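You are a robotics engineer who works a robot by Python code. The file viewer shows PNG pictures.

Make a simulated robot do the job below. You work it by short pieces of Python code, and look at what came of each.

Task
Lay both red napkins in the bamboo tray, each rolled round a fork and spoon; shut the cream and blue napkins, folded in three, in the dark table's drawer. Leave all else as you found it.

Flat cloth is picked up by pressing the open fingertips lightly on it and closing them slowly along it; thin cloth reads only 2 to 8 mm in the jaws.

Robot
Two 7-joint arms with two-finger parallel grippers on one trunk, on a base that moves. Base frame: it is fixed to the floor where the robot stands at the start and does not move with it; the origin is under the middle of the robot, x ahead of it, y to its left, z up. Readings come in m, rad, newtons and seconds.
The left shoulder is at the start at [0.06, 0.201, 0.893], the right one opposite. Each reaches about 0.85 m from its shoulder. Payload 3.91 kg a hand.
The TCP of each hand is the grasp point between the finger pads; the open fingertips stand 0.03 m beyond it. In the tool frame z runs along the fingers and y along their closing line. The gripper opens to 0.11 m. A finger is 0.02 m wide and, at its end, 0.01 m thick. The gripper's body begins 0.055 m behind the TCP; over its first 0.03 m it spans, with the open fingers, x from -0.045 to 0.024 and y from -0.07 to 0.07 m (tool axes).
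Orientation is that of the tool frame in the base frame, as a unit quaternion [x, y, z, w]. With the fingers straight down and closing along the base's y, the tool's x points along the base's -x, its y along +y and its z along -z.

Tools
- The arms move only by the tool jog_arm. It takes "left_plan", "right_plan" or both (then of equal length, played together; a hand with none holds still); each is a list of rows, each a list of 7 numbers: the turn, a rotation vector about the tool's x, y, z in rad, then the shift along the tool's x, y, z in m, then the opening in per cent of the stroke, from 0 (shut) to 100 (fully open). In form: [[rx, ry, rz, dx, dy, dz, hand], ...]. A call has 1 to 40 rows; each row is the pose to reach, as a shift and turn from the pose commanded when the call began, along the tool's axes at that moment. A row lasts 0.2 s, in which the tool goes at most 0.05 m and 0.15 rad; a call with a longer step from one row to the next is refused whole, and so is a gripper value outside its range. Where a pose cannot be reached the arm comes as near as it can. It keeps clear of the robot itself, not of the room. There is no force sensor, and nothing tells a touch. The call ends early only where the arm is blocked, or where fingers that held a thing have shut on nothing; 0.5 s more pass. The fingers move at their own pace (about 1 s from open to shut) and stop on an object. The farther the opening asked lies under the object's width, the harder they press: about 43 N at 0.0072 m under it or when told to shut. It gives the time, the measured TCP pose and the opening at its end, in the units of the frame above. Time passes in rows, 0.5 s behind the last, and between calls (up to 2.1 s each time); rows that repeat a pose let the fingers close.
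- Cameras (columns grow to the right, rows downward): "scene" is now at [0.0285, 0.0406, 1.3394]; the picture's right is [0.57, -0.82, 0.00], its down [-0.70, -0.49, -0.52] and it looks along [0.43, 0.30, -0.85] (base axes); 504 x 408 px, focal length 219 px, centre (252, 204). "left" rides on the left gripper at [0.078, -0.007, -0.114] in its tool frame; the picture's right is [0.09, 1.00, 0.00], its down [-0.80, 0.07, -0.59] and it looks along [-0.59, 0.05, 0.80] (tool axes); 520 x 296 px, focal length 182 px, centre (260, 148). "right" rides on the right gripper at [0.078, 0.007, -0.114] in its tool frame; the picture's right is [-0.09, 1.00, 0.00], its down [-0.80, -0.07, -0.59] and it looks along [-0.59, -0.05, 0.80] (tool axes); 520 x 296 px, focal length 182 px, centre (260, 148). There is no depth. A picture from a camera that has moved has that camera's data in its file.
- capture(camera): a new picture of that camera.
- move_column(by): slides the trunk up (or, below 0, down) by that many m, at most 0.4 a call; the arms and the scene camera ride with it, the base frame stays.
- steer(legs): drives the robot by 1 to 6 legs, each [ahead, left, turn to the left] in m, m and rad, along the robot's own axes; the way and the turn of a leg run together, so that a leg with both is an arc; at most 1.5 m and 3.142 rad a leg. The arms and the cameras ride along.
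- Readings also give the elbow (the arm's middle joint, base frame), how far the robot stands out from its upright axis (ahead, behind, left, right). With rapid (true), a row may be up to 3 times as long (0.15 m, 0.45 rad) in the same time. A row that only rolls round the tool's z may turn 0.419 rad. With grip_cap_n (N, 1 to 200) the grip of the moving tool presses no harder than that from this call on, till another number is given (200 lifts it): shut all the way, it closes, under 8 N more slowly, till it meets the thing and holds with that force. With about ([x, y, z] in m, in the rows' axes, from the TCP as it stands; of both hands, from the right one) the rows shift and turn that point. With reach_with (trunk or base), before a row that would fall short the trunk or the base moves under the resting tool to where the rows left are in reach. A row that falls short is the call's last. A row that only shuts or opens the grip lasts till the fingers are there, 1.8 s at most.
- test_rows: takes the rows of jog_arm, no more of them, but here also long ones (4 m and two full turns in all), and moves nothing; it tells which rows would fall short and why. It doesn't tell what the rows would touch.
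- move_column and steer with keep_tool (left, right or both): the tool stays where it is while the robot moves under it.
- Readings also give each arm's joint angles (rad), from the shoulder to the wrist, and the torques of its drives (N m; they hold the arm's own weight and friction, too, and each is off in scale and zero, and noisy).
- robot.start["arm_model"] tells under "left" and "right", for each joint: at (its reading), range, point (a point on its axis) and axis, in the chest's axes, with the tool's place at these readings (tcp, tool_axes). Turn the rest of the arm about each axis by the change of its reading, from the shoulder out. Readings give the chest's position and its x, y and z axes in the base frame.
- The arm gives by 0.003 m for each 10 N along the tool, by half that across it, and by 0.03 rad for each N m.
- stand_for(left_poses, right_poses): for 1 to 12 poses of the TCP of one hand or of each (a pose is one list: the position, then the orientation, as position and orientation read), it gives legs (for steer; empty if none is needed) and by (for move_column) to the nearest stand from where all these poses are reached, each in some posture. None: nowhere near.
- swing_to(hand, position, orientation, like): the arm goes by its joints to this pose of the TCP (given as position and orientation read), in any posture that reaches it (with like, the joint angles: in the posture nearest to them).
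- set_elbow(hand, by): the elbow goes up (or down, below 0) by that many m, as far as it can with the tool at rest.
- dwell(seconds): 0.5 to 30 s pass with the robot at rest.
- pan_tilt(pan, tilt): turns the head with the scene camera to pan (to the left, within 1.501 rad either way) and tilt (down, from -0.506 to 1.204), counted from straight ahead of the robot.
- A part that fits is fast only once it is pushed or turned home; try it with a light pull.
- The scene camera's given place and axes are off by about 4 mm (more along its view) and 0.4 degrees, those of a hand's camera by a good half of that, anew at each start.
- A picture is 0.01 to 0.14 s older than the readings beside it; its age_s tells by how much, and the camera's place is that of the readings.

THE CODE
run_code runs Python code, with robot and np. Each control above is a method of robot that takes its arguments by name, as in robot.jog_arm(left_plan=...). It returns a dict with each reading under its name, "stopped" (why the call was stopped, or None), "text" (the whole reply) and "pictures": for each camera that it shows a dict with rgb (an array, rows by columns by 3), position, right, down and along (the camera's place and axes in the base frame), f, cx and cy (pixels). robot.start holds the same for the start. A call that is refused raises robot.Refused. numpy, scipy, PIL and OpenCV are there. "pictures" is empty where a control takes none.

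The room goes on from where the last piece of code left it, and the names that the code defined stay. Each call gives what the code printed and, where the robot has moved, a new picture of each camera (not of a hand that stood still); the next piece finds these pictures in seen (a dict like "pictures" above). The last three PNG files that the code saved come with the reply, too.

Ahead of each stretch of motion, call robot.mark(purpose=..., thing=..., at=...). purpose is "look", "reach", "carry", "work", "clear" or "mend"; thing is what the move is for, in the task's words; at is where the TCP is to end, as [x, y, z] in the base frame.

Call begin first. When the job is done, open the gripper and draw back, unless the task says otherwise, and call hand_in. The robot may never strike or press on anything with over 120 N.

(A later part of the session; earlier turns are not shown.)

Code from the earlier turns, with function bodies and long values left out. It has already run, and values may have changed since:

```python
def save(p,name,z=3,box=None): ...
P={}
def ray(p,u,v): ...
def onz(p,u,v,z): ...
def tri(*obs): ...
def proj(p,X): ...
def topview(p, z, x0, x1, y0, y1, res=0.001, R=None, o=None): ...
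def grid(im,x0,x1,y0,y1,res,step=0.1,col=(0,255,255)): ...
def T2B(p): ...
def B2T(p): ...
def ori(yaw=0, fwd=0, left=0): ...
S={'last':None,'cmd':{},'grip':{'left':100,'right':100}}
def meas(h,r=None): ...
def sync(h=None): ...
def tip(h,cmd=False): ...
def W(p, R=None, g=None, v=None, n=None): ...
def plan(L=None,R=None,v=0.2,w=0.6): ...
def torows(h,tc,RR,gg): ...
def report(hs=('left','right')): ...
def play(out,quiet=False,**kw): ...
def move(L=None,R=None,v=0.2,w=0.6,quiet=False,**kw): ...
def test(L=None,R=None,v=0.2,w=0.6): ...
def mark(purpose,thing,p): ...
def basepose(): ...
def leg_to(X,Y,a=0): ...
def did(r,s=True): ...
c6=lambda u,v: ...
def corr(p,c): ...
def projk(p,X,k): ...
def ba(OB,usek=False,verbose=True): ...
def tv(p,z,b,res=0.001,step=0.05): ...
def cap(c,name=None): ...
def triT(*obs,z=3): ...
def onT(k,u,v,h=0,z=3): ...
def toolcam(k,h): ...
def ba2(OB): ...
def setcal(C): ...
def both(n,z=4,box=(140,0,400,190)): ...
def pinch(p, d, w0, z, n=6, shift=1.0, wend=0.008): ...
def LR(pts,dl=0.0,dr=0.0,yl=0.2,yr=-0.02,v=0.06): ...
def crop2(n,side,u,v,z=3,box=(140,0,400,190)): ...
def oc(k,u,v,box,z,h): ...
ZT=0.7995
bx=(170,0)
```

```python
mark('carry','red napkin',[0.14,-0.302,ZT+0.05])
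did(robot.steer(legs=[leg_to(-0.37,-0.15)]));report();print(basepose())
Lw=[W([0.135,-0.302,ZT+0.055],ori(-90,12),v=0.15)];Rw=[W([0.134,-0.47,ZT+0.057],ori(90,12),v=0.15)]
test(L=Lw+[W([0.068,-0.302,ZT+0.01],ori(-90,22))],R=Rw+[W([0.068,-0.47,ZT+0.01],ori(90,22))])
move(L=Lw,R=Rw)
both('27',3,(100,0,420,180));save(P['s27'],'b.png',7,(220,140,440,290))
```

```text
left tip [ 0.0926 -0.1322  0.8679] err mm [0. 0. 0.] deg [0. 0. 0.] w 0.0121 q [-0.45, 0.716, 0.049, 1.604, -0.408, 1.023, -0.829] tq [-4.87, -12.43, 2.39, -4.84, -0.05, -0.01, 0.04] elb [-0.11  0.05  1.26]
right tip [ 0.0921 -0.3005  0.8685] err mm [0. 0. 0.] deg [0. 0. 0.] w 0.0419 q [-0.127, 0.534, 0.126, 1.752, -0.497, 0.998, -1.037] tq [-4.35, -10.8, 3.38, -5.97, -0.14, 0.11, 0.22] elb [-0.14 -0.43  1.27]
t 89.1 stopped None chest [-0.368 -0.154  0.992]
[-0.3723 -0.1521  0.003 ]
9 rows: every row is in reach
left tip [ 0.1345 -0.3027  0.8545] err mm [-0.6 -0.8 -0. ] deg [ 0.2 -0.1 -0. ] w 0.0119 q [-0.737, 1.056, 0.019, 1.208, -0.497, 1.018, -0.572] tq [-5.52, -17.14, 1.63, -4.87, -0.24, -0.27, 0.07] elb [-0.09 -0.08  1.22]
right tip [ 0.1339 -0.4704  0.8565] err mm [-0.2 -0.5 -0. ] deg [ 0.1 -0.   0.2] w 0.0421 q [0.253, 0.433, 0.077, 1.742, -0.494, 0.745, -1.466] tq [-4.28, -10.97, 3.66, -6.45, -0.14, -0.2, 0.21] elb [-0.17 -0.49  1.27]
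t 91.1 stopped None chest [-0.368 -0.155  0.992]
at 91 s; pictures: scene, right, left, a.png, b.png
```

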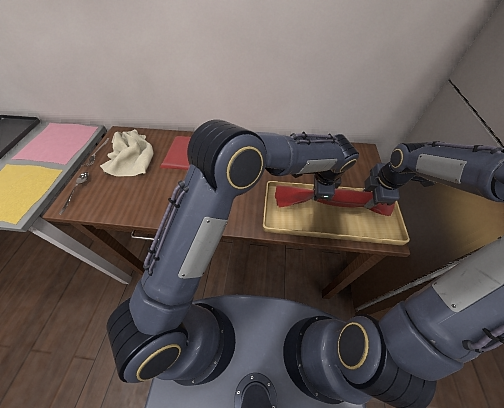

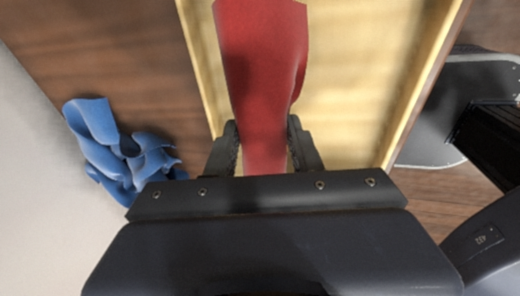

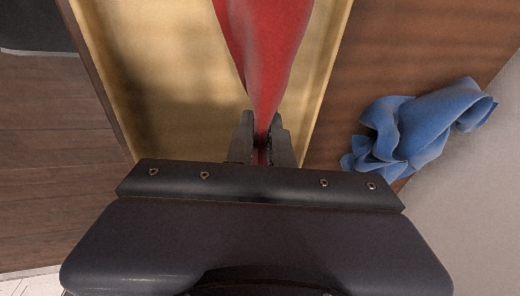

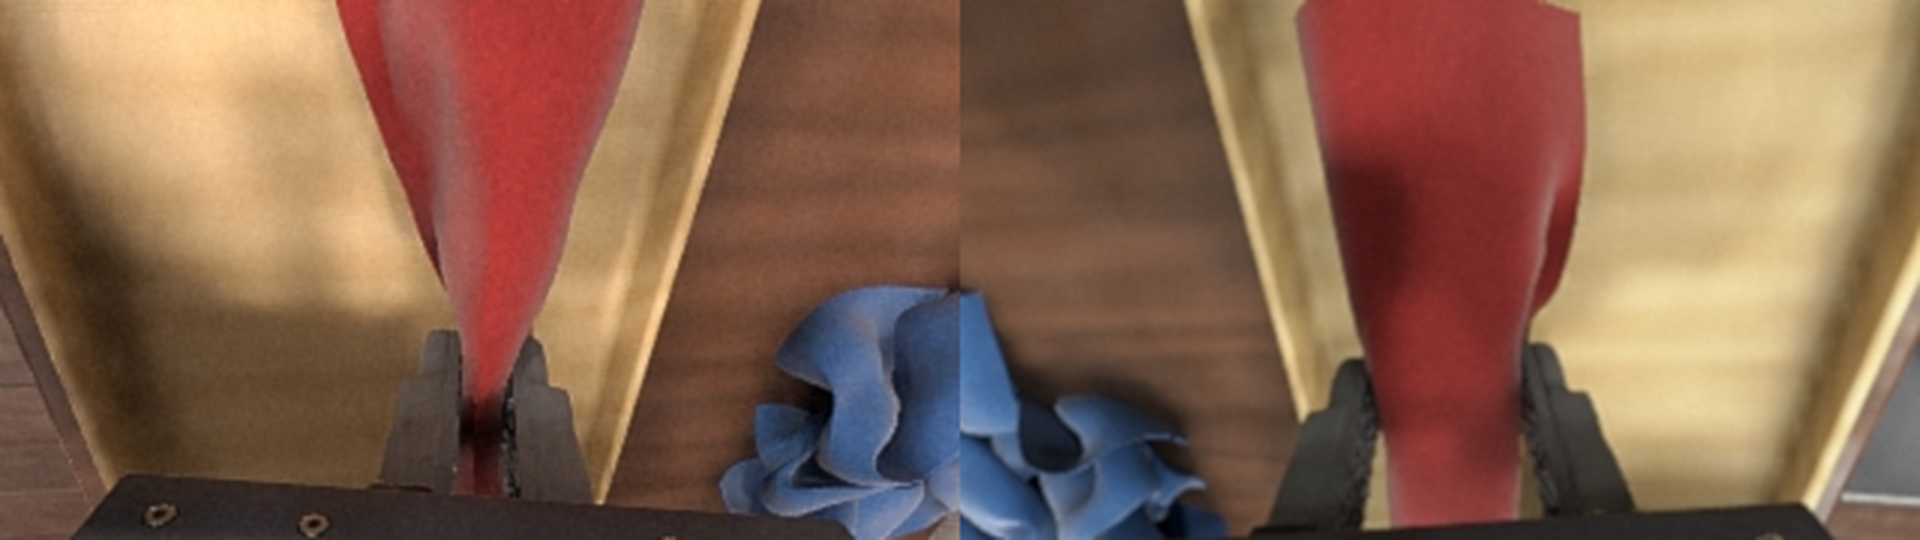

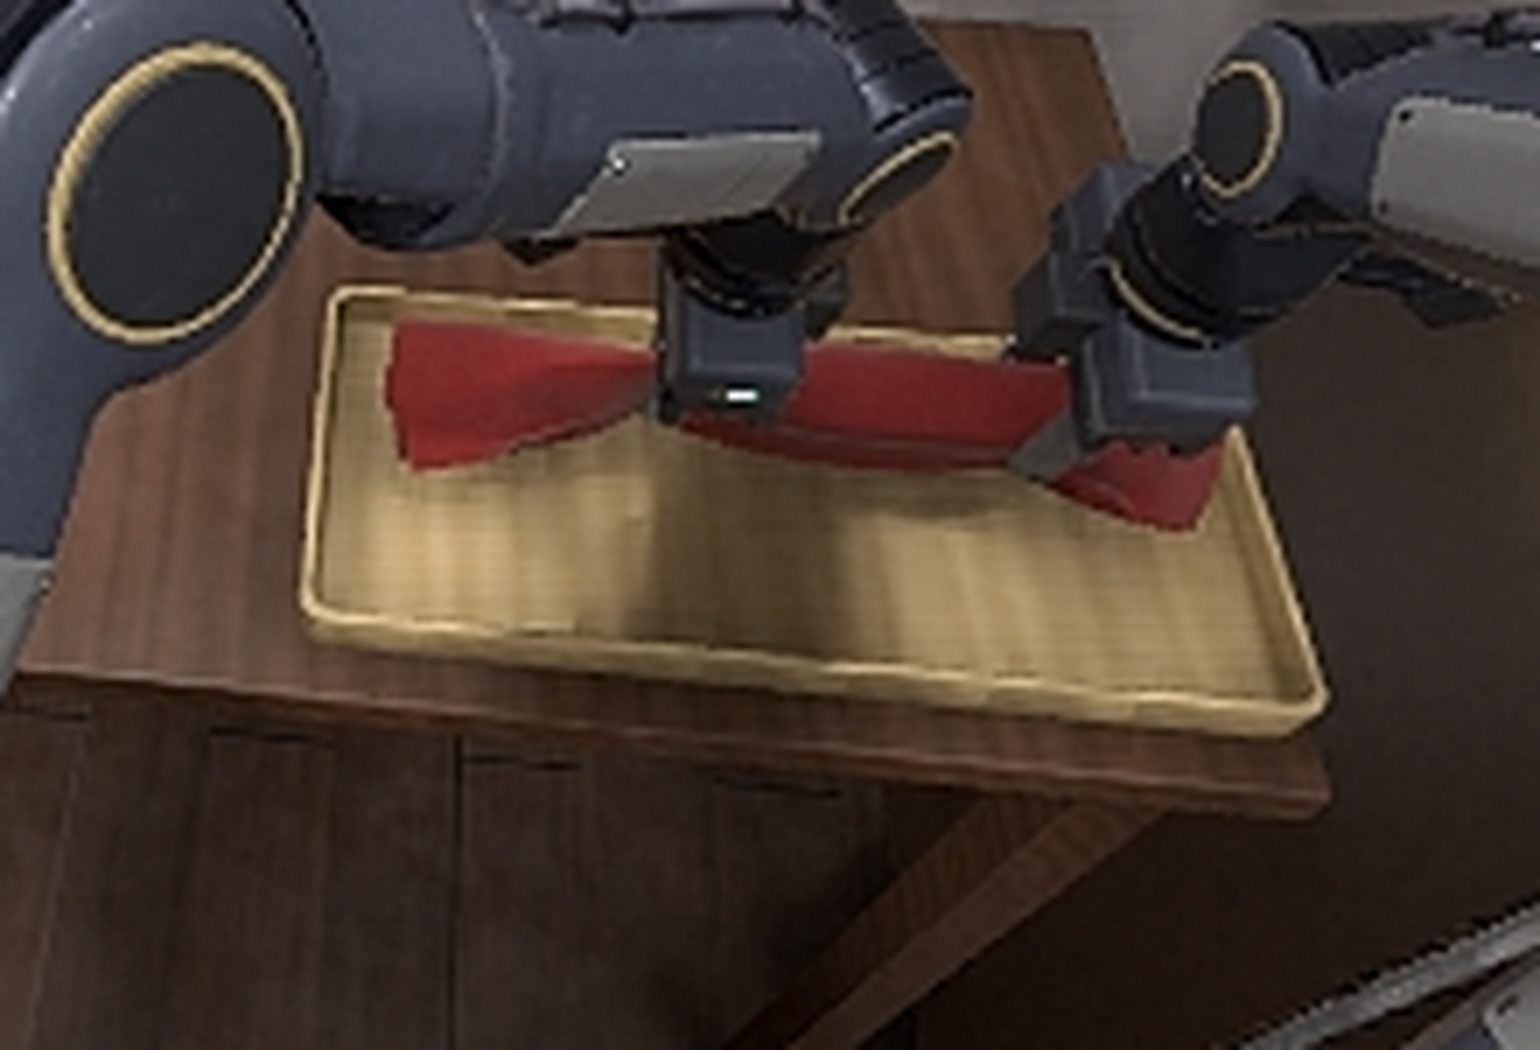

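```python
sc=lambda u,v:(220+u/7,140+v/7)
print('tail corner R',triT(('r27',306.7,5),('s27',*sc(1195,528)),z=1))
for h in(0.03,0.05): print(h,'L end',onT('s27',*sc(415,467),h,1),onT('s27',*sc(395,322),h+0.02,1))
print('tray rim',[onT('s27',*sc(u,v),0.024,1) for u,v in((308,600),(333,295),(1325,693),(1235,430),(700,650),(600,312))])
print('rim by hands',[onT('l27',u,v,0.024,1) for u,v in((351,2),(302,165),(78,2),(135,160))],[onT('r27',u,v,0.024,1) for u,v in((177,2),(213,135),(459,2),(383,165))])
```

```text
tail corner R (array([ 0.1002, -0.5539,  0.8224]), [0.0002, 0.0002])
0.03 L end [ 0.0939 -0.1882  0.8295] [ 0.1661 -0.1741  0.8495]
0.05 L end [ 0.0801 -0.1867  0.8495] [ 0.1494 -0.1731  0.8695]
tray rim [array([ 0.0198, -0.1424,  0.8235]), array([ 0.2031, -0.1425,  0.8235]), array([ 0.0174, -0.5878,  0.8235]), array([ 0.1594, -0.5873,  0.8235]), array([ 0.0117, -0.3181,  0.8235]), array([ 0.205 , -0.2811,  0.8235])]
rim by hands [array([ 0.2091, -0.2122,  0.8235]), array([ 0.2085, -0.3909,  0.8235]), array([ 0.0142, -0.2298,  0.8235]), array([ 0.0085, -0.3629,  0.8235])] [array([ 0.2039, -0.565 ,  0.8235]), array([ 0.2051, -0.4364,  0.8235]), array([ 0.0053, -0.5467,  0.8235]), array([ 0.0094, -0.4067,  0.8235])]
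at 91 s; pictures: none, as the robot has not moved
```

```python
yl,yr=-0.299,-0.467
mark('carry','red napkin',[0.068,yl,0.81])
Lw=[W([0.162,yl,0.843],ori(-90,14),v=0.1),W([0.135,yl,0.826],v=0.06),W([0.1,yl,0.816],ori(-90,12),v=0.06),W([0.068,yl,0.811],ori(-90,7),v=0.05)]
Rw=[W([0.162,yr,0.845],ori(90,14),v=0.1),W([0.135,yr,0.828],v=0.06),W([0.1,yr,0.818],ori(90,12),v=0.06),W([0.068,yr,0.812],ori(90,7),v=0.05)]
move(L=Lw,R=Rw)
both('28',4,(170,0,350,180));save(P['s28'],'b.png',7,(220,140,440,290))
```

```text
left tip [ 0.0678 -0.2997  0.8118] err mm [-0.2 -0.7  0.8] deg [0.  0.  0.1] w 0.0119 q [-0.761, 1.037, 0.038, 1.415, -0.473, 0.908, -0.482] tq [-4.64, -14.19, 1.91, -4.1, 0.0, -0.07, 0.06] elb [-0.1  -0.08  1.22]
right tip [ 0.0678 -0.4666  0.8125] err mm [-0.3  0.4  0.5] deg [ 0.  -0.2  0.1] w 0.0419 q [0.271, 0.408, 0.028, 1.944, -0.545, 0.644, -1.419] tq [-3.74, -9.68, 3.02, -5.55, -0.12, 0.03, 0.16] elb [-0.18 -0.49  1.27]
t 94.2 stopped None chest [-0.368 -0.155  0.992]
at 94 s; pictures: scene, right, left, a.png, b.png
```

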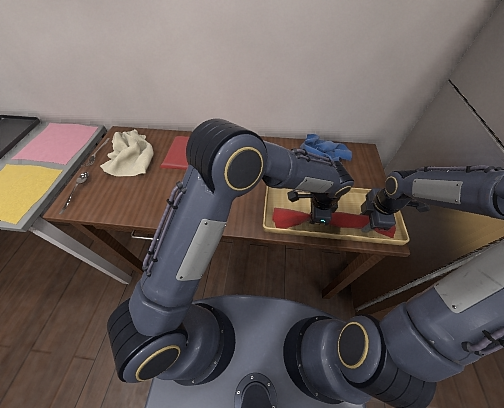

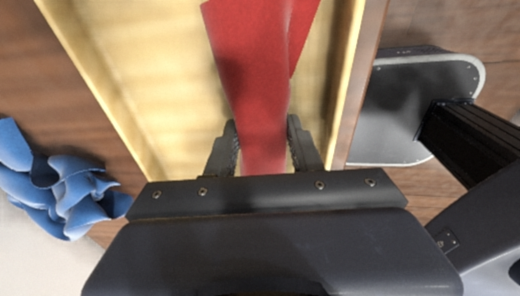

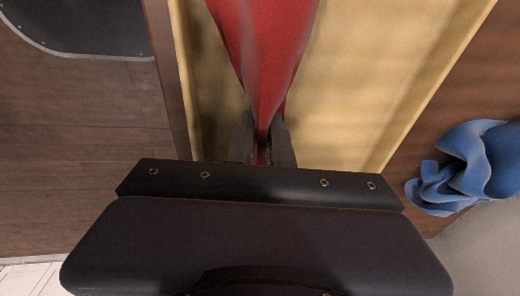

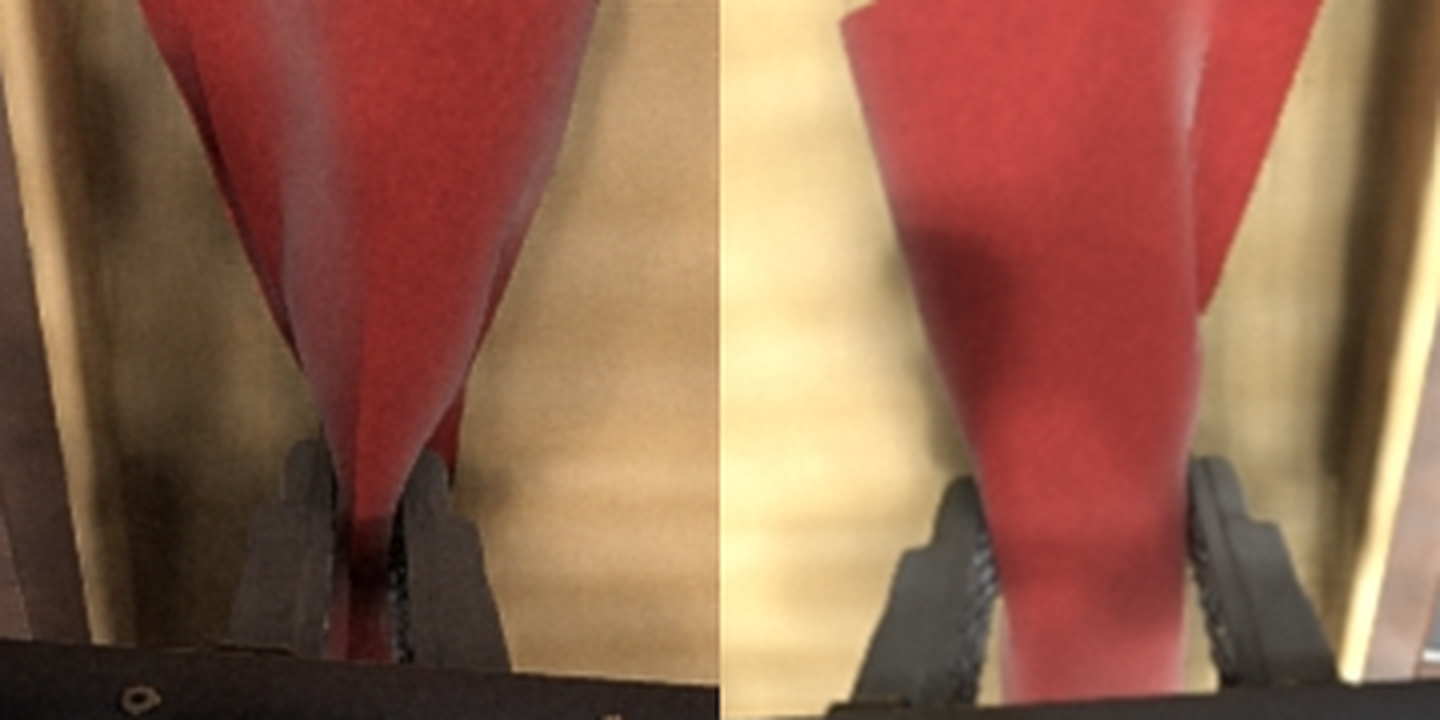

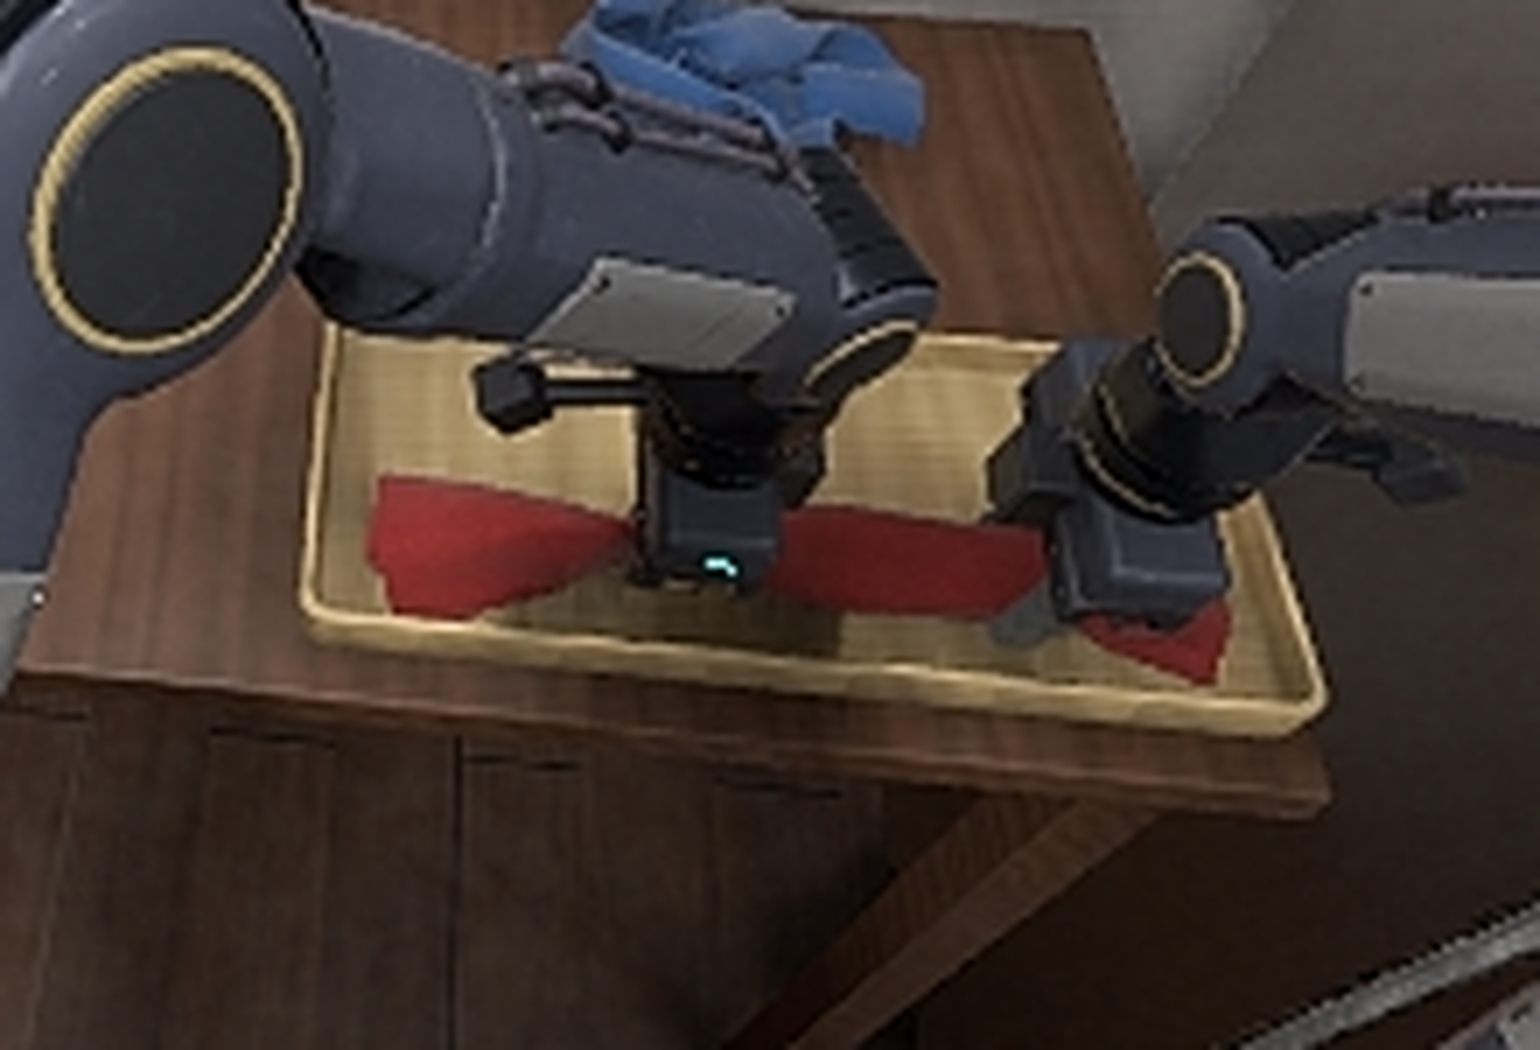

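```python
mark('mend','red napkin',[0.155,yl,0.85])
Lw=[W([0.085,yl,0.832],ori(-90,12),v=0.1),W([0.16,yl,0.853],ori(-90,34),v=0.12)]
Rw=[W([0.085,yr,0.833],ori(90,12),v=0.1),W([0.16,yr,0.855],ori(90,34),v=0.12)]
test(L=Lw,R=Rw)
move(L=Lw,R=Rw)
both('29',4,(170,0,350,180));save(P['s29'],'b.png',7,(220,140,440,290))
```

```text
6 rows: every row is in reach
left tip [ 0.1597 -0.2999  0.8539] err mm [-0.4 -0.9  0.8] deg [-0.  -0.1 -0. ] w 0.0119 q [-0.967, 1.035, -0.258, 1.45, -0.782, 0.637, -0.199] tq [-5.06, -14.93, -0.42, -4.86, -0.49, -0.12, 0.1] elb [-0.15 -0.12  1.24]
right tip [ 0.1601 -0.4665  0.8556] err mm [0.1 0.5 0.5] deg [-0.2 -0.2  0.3] w 0.0419 q [0.164, 0.377, -0.103, 1.977, -0.724, 0.159, -1.243] tq [-3.67, -10.39, 2.96, -5.98, -0.07, -0.6, 0.19] elb [-0.19 -0.48  1.28]
t 96.1 stopped None chest [-0.368 -0.155  0.992]
at 96 s; pictures: scene, right, left, a.png, b.png
```

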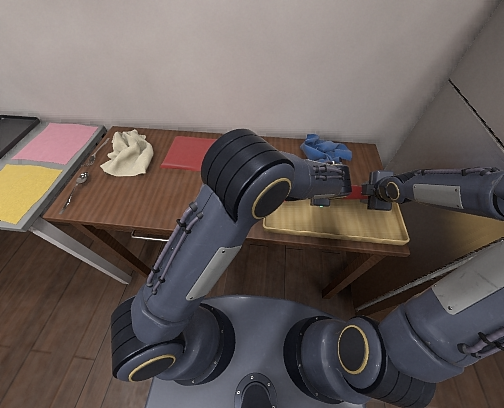

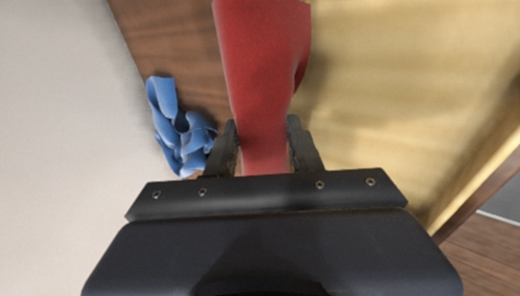

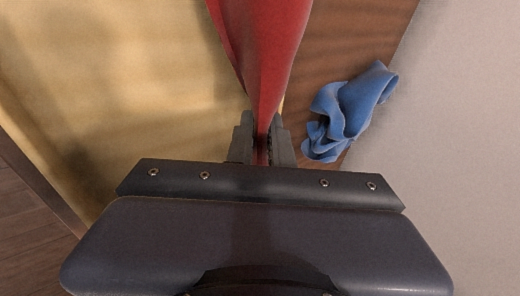

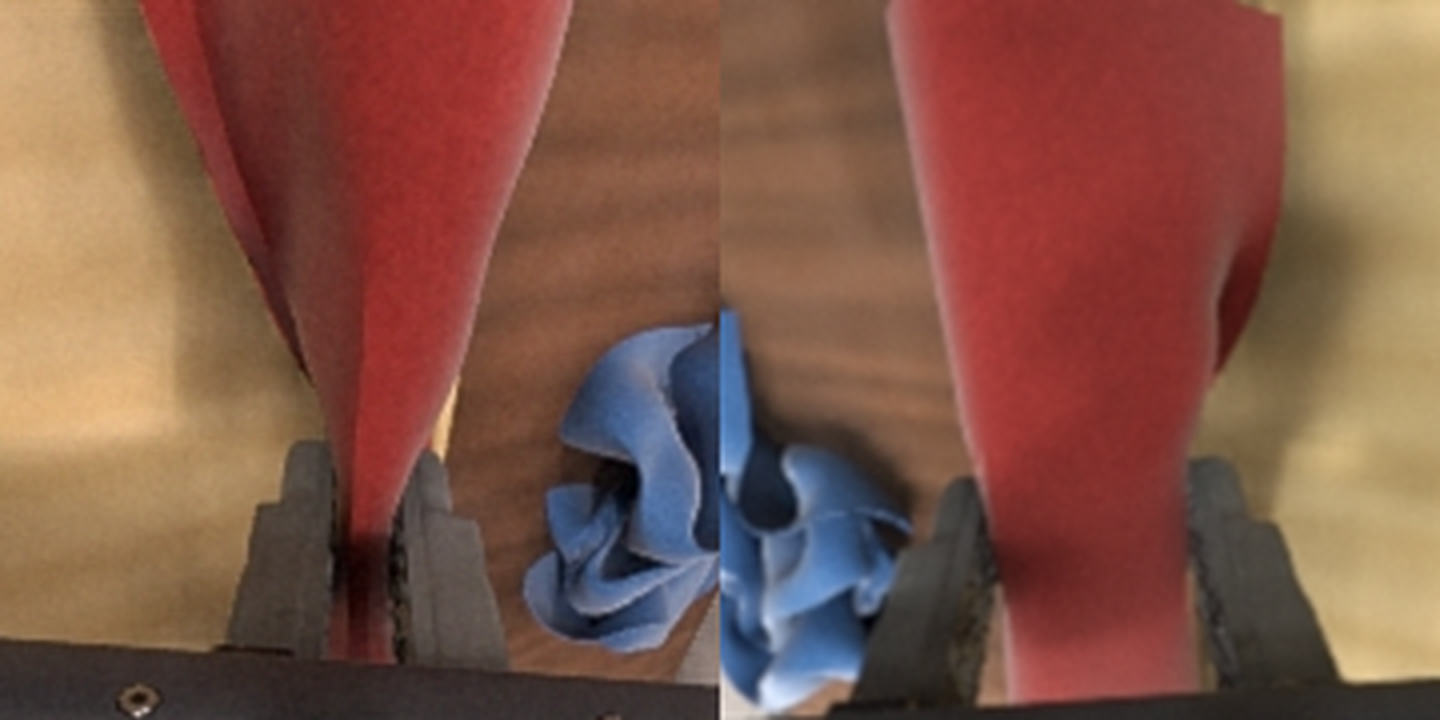

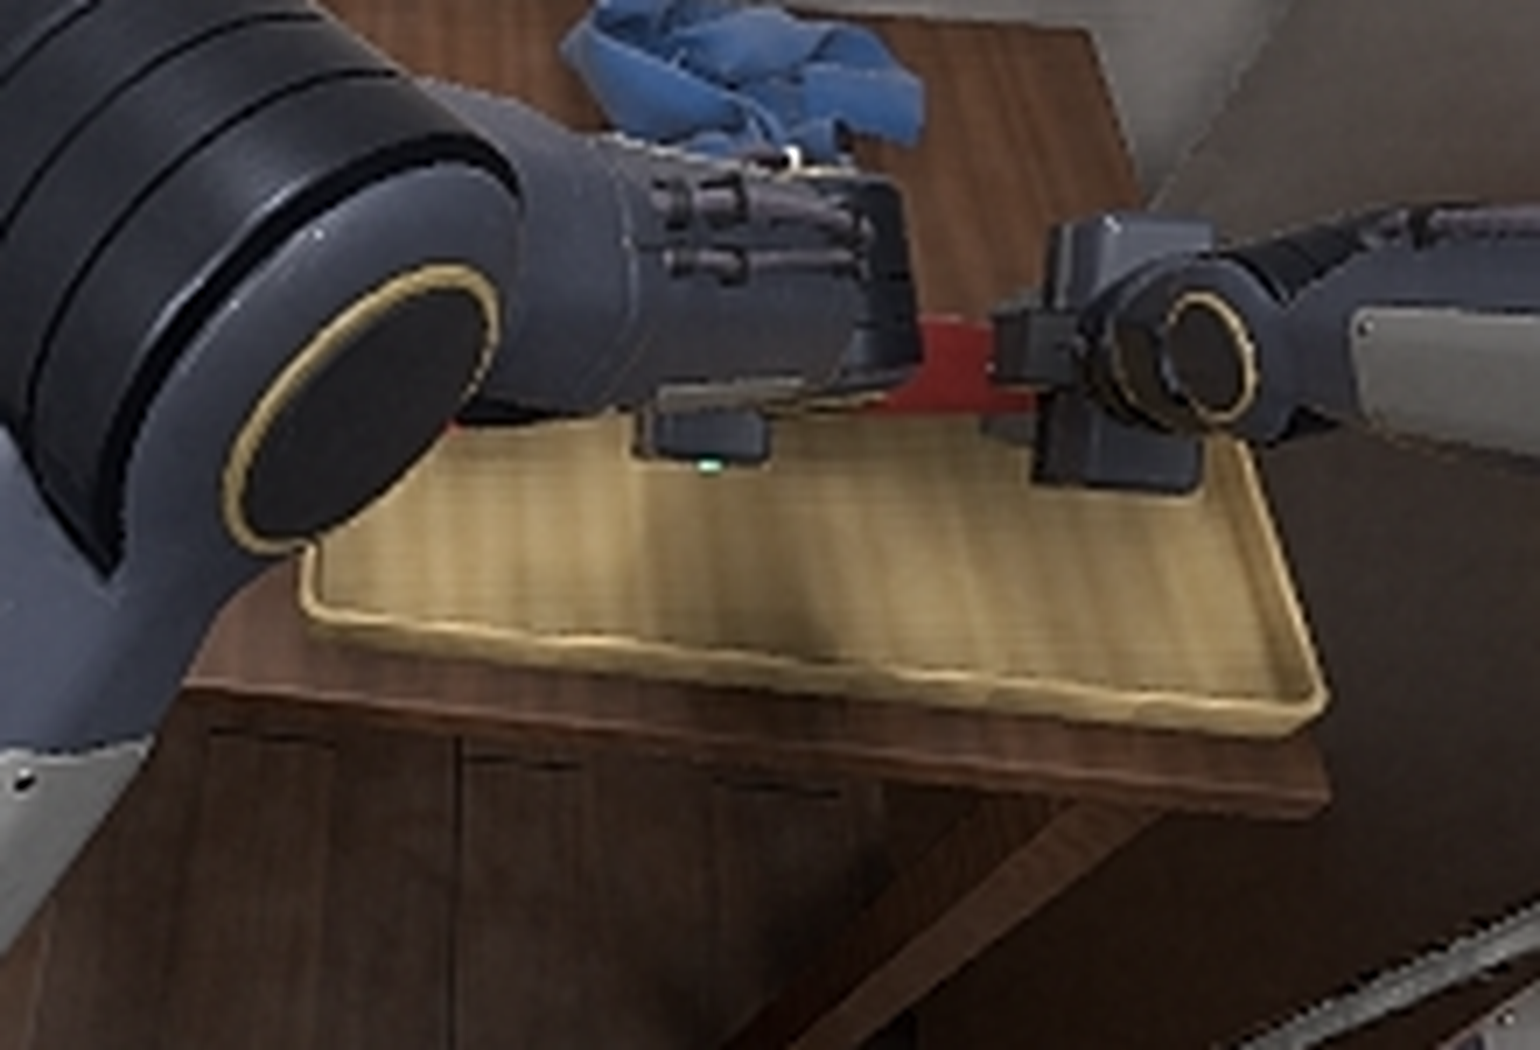

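```python
mark('carry','red napkin',[0.068,yl,0.81])
Lw=[W([0.148,yl,0.838],ori(-90,34),v=0.06),W([0.122,yl,0.824],ori(-90,31),v=0.05),W([0.094,yl,0.815],ori(-90,22),v=0.05),W([0.068,yl,0.8105],ori(-90,9),v=0.05)]
Rw=[W([0.148,yr,0.841],ori(90,34),v=0.06),W([0.122,yr,0.828],ori(90,31),v=0.05),W([0.094,yr,0.819],ori(90,22),v=0.05),W([0.068,yr,0.812],ori(90,9),v=0.05)]
move(L=Lw,R=Rw)
both('30',4,(170,0,350,180));save(P['s30'],'b.png',7,(220,140,440,290))
```

```text
left tip [ 0.0679 -0.2995  0.8115] err mm [-0.  -0.4  1. ] deg [-0.1  0.1  0.1] w 0.0117 q [-0.773, 1.028, 0.035, 1.443, -0.51, 0.876, -0.442] tq [-4.66, -14.39, 1.45, -3.46, -0.11, -0.08, 0.12] elb [-0.1  -0.08  1.22]
right tip [ 0.0676 -0.4665  0.8126] err mm [-0.4  0.5  0.6] deg [-0.1 -0.   0.1] w 0.0419 q [0.279, 0.394, 0.033, 1.972, -0.569, 0.6, -1.401] tq [-3.99, -9.61, 2.88, -5.12, -0.27, -0.05, 0.18] elb [-0.18 -0.5   1.27]
t 98.8 stopped None chest [-0.368 -0.155  0.992]
at 99 s; pictures: scene, right, left, a.png, b.png
```

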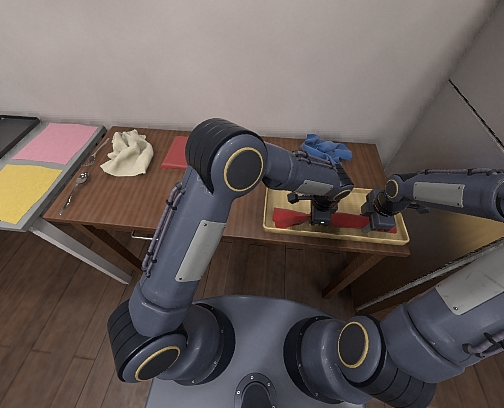

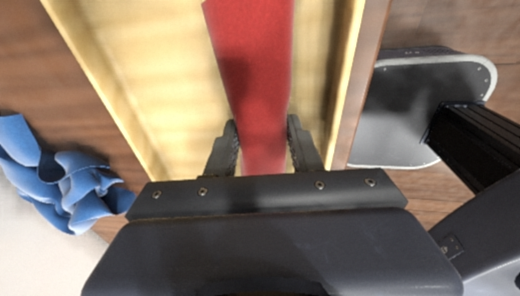

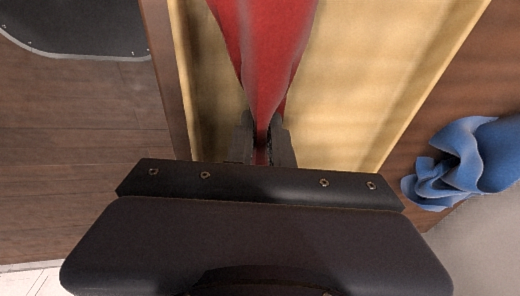

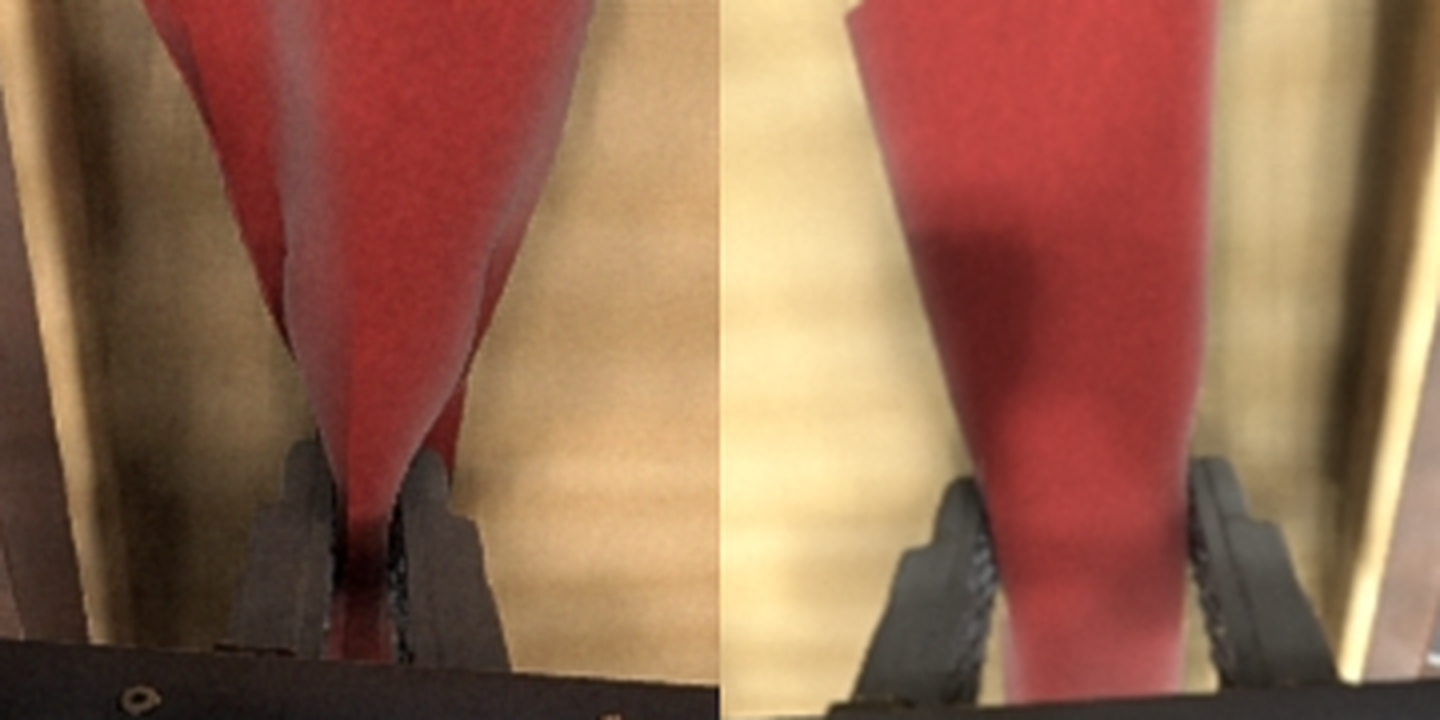

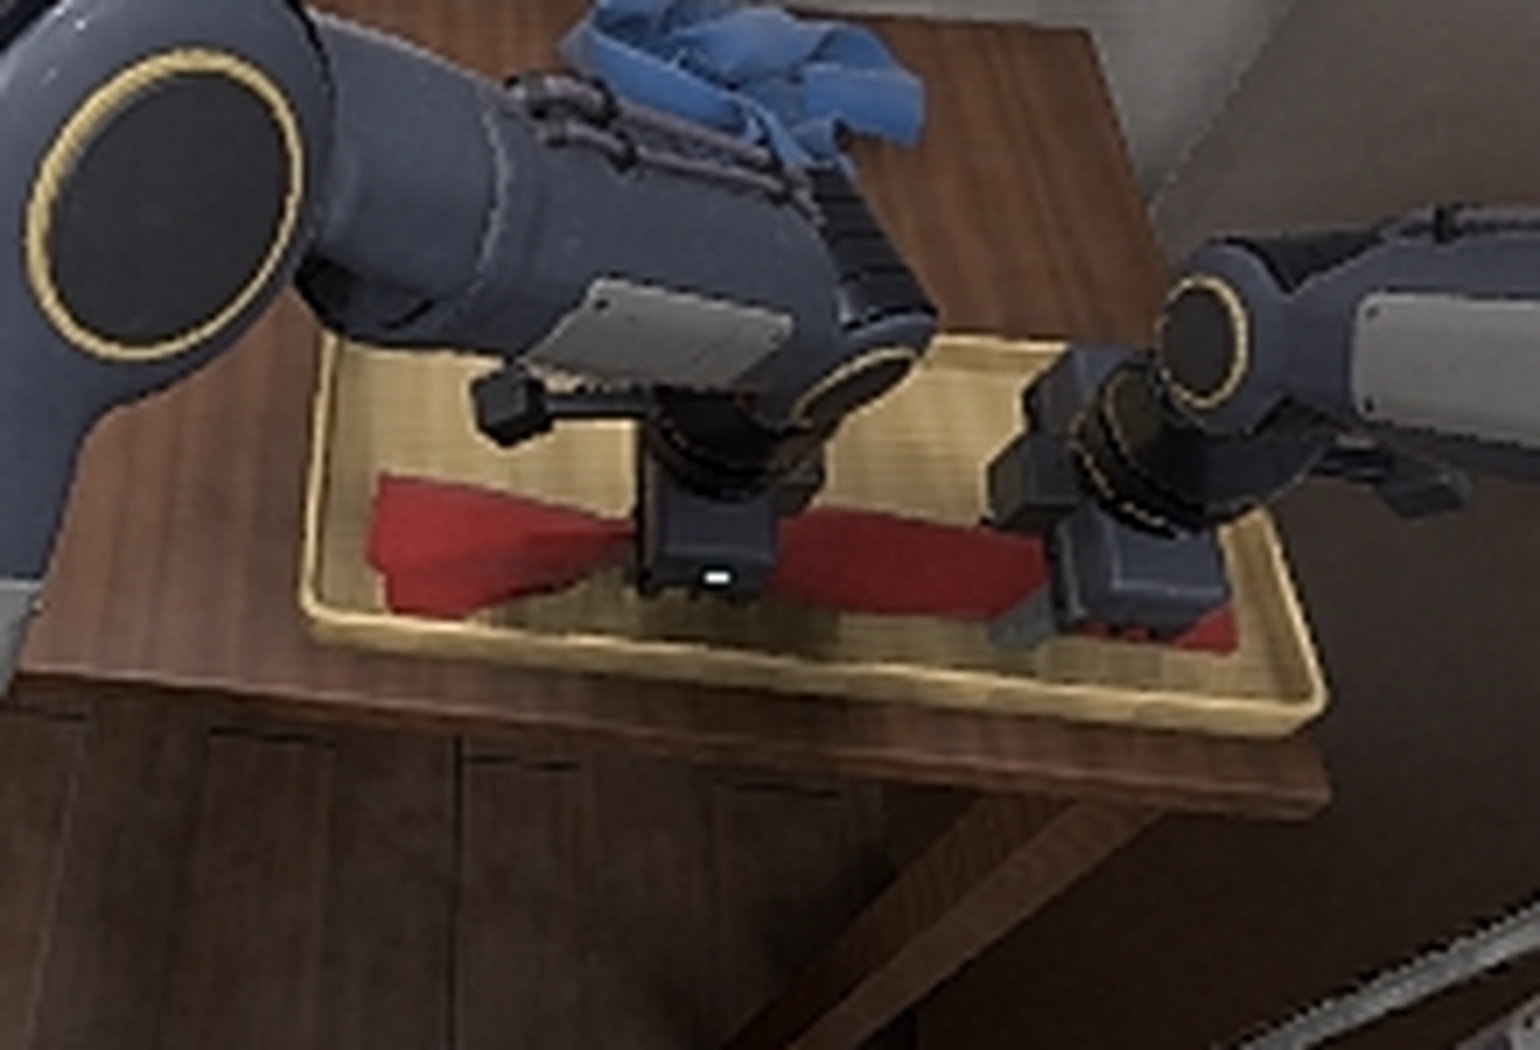

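```python
S['grip']['left']=0.012/0.11*100;S['grip']['right']=0.042/0.11*100
mark('clear','red napkin',[0.07,-0.27,0.89])
move(L=[W([0.068,yl,0.811],ori(-90,5),0.056,n=4),W([0.067,yl,0.85],ori(-90,3),0.06,v=0.1),W([0.07,-0.26,0.89],ori(-90,0),v=0.15)],R=[W([0.068,yr,0.812],ori(90,5),0.06,n=4),W([0.067,yr,0.85],ori(90,3),0.06,v=0.1),W([0.07,-0.45,0.89],ori(90,0),v=0.15)],grip_cap_n=200)
both('31',4,(170,0,350,180));save(P['s31'],'b.png',7,(220,140,440,290))
```

```text
left tip [ 0.0698 -0.2604  0.8898] err mm [-0.3 -0.3 -0.2] deg [-0.2 -0.1 -0.1] w 0.0598 q [-0.649, 0.885, 0.131, 1.367, -0.389, 1.164, -0.63] tq [-5.7, -13.77, 1.94, -5.05, -0.13, 0.0, 0.13] elb [-0.1  -0.03  1.25]
right tip [ 0.0696 -0.4501  0.8906] err mm [-0.4 -0.1  0.6] deg [-0.1 -0.1  0. ] w 0.0599 q [0.202, 0.333, 0.106, 1.777, -0.45, 1.04, -1.436] tq [-3.22, -9.34, 3.27, -6.25, -0.15, -0.05, 0.13] elb [-0.2  -0.48  1.28]
t 101.0 stopped None chest [-0.368 -0.155  0.992]
at 101 s; pictures: scene, right, left, a.png, b.png
```

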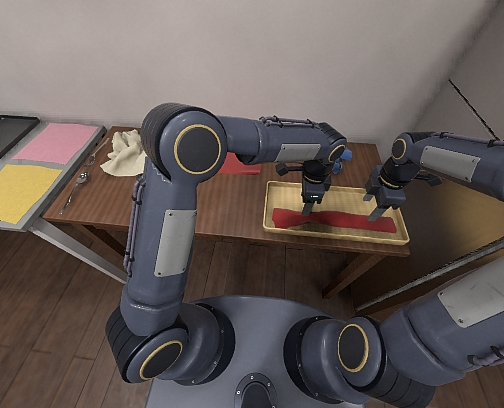

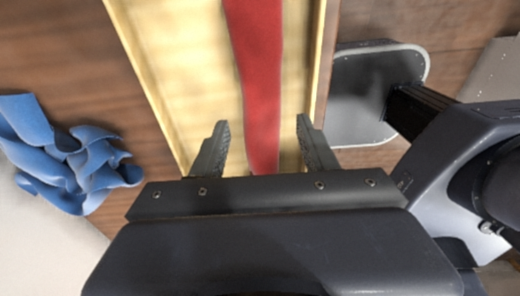

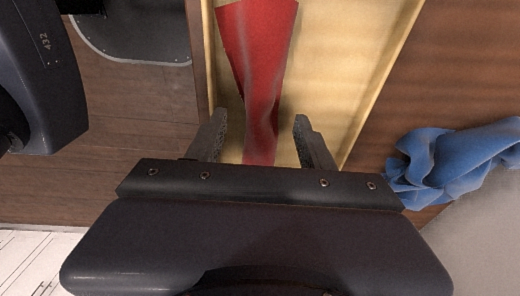

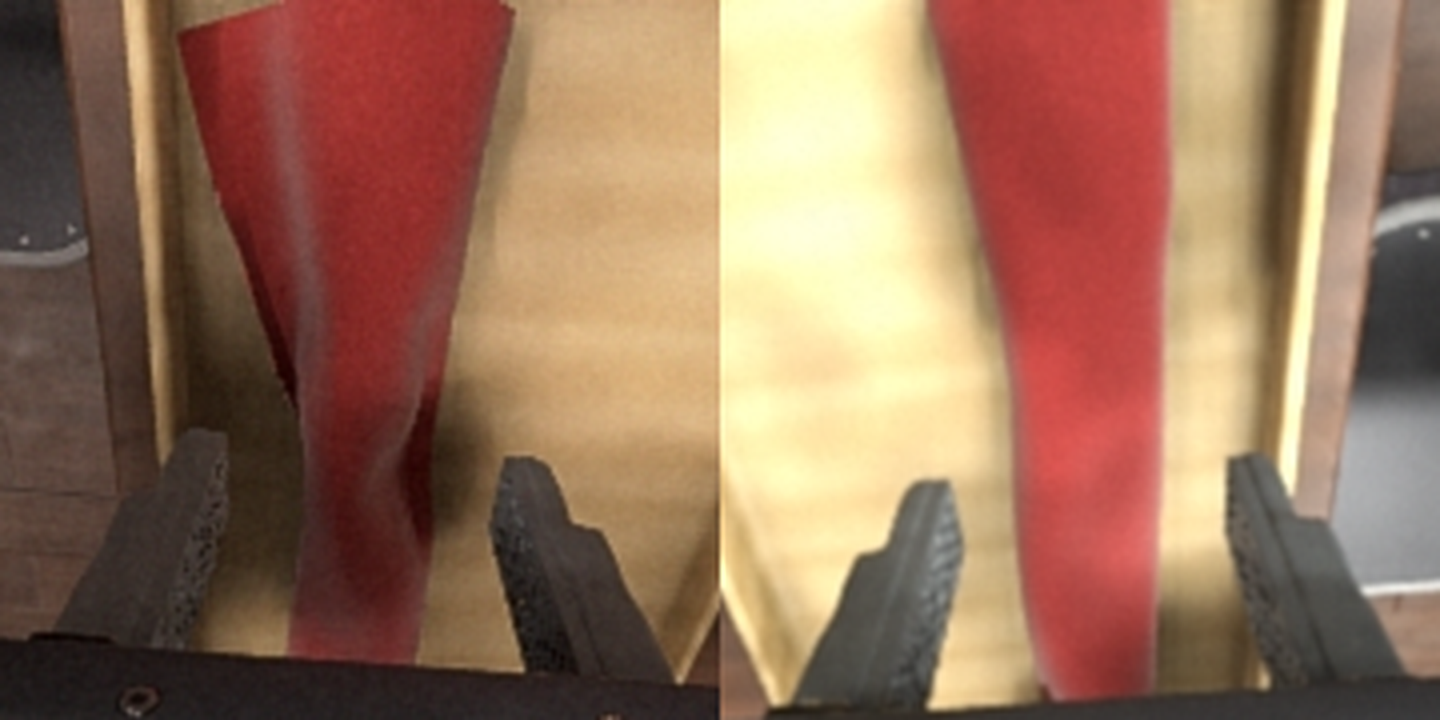

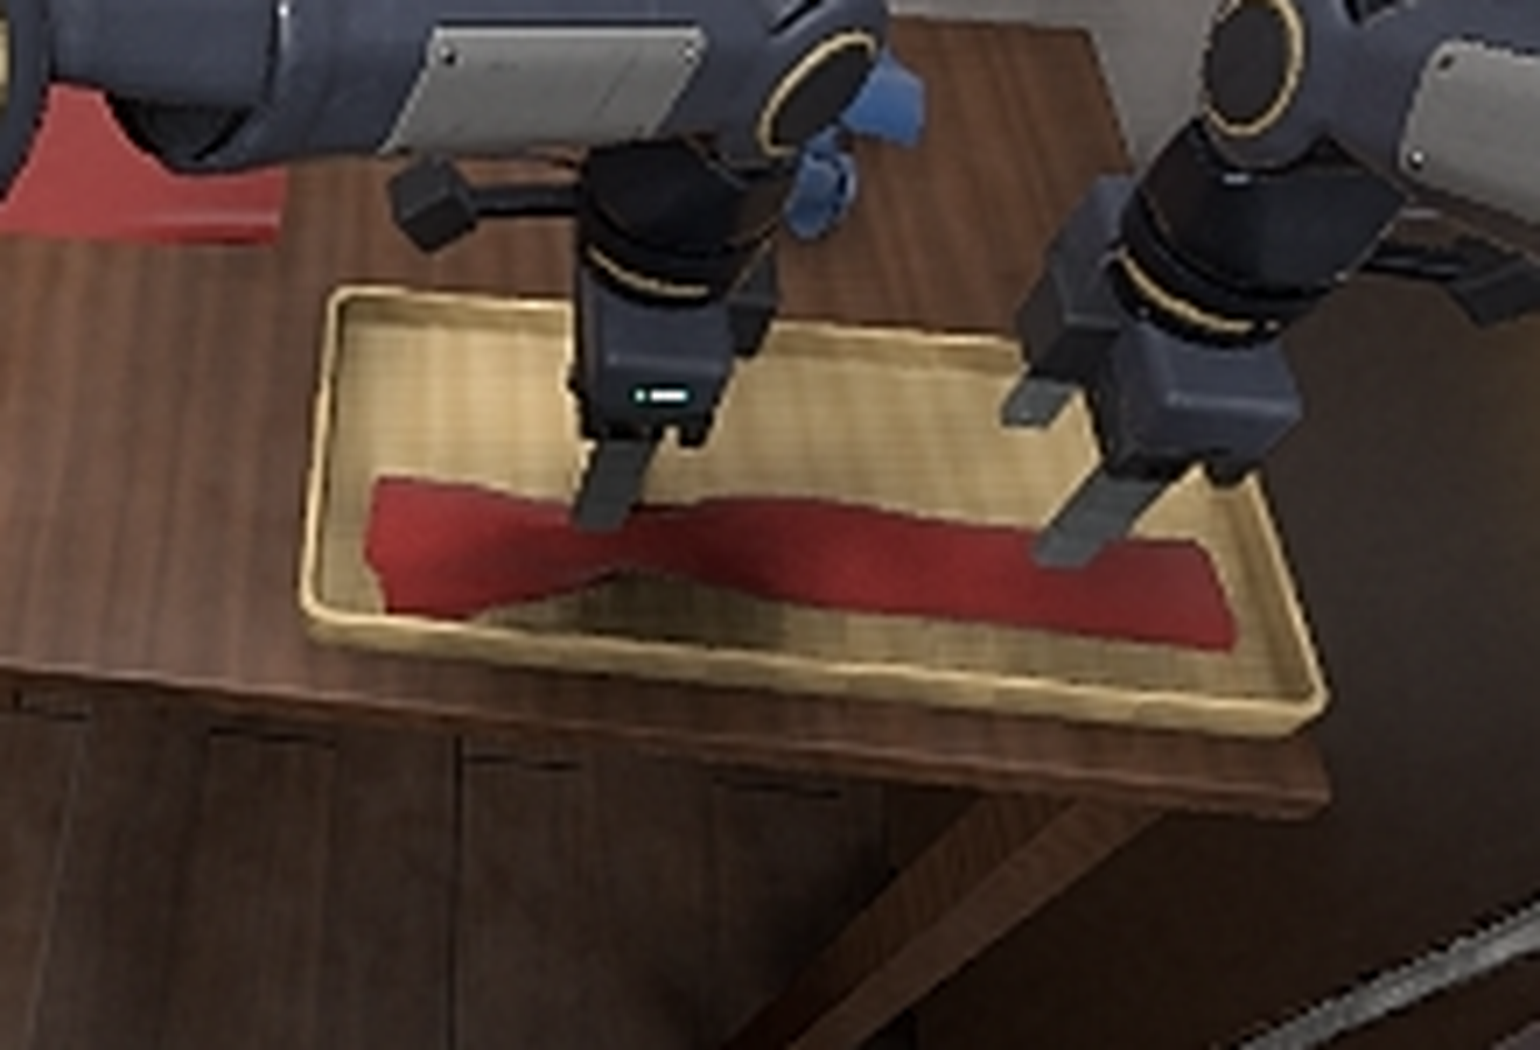

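```python
mark('reach','spoon',[0.11,0.562,ZT+0.06])
did(robot.steer(legs=[leg_to(-0.28,0.125)]));print(basepose(),S['last']['stopped'])
did(robot.move_column(by=-0.04));report()
Lw=[W([0.13,0.3,0.90],ori(-45),0.05),W([0.112,0.52,0.885],ori(-5),0.04),W([0.112,0.562,ZT+0.06],ori(0),0.035)]
Rw=[W([0.17,-0.13,0.87],ori(90),0.05),W([0.24,-0.05,0.86],ori(90),0.03),W([0.26,-0.03,0.855],ori(90),0.028)]
test(L=Lw,R=Rw)
move(L=Lw)
cap('left','l32');cap('scene','s32');save(P['l32'],'a.png',3);save(P['s32'],'b.png',3)
```

```text
[-0.2767  0.1232  0.    ] None
left tip [0.1617 0.0159 0.8504] err mm [0. 0. 0.] deg [0. 0. 0.] w 0.0598 q [-0.651, 0.885, 0.129, 1.365, -0.389, 1.164, -0.63] tq [-4.76, -13.8, 2.01, -4.72, -0.11, -0.17, 0.04] elb [-0.01  0.25  1.21]
right tip [ 0.1608 -0.1733  0.8508] err mm [0. 0. 0.] deg [0. 0. 0.] w 0.0599 q [0.202, 0.335, 0.108, 1.777, -0.452, 1.04, -1.435] tq [-3.58, -9.4, 3.0, -6.52, -0.27, -0.02, 0.23] elb [-0.11 -0.21  1.24]
t 104.5 stopped None chest [-0.276  0.124  0.952]
16 rows: every row is in reach
left tip [0.1114 0.5614 0.8584] err mm [-0.5 -0.4 -1.1] deg [-0.2  0.2  0.1] w 0.0342 q [0.117, 0.262, -0.447, 1.705, -0.215, 1.03, -0.445] tq [-3.9, -8.94, 1.2, -4.44, -0.16, -0.11, 0.12] elb [-0.13  0.45  1.26]
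t 109.0 stopped None chest [-0.276  0.125  0.952]
at 109 s; pictures: scene, right, left, a.png, b.png
```

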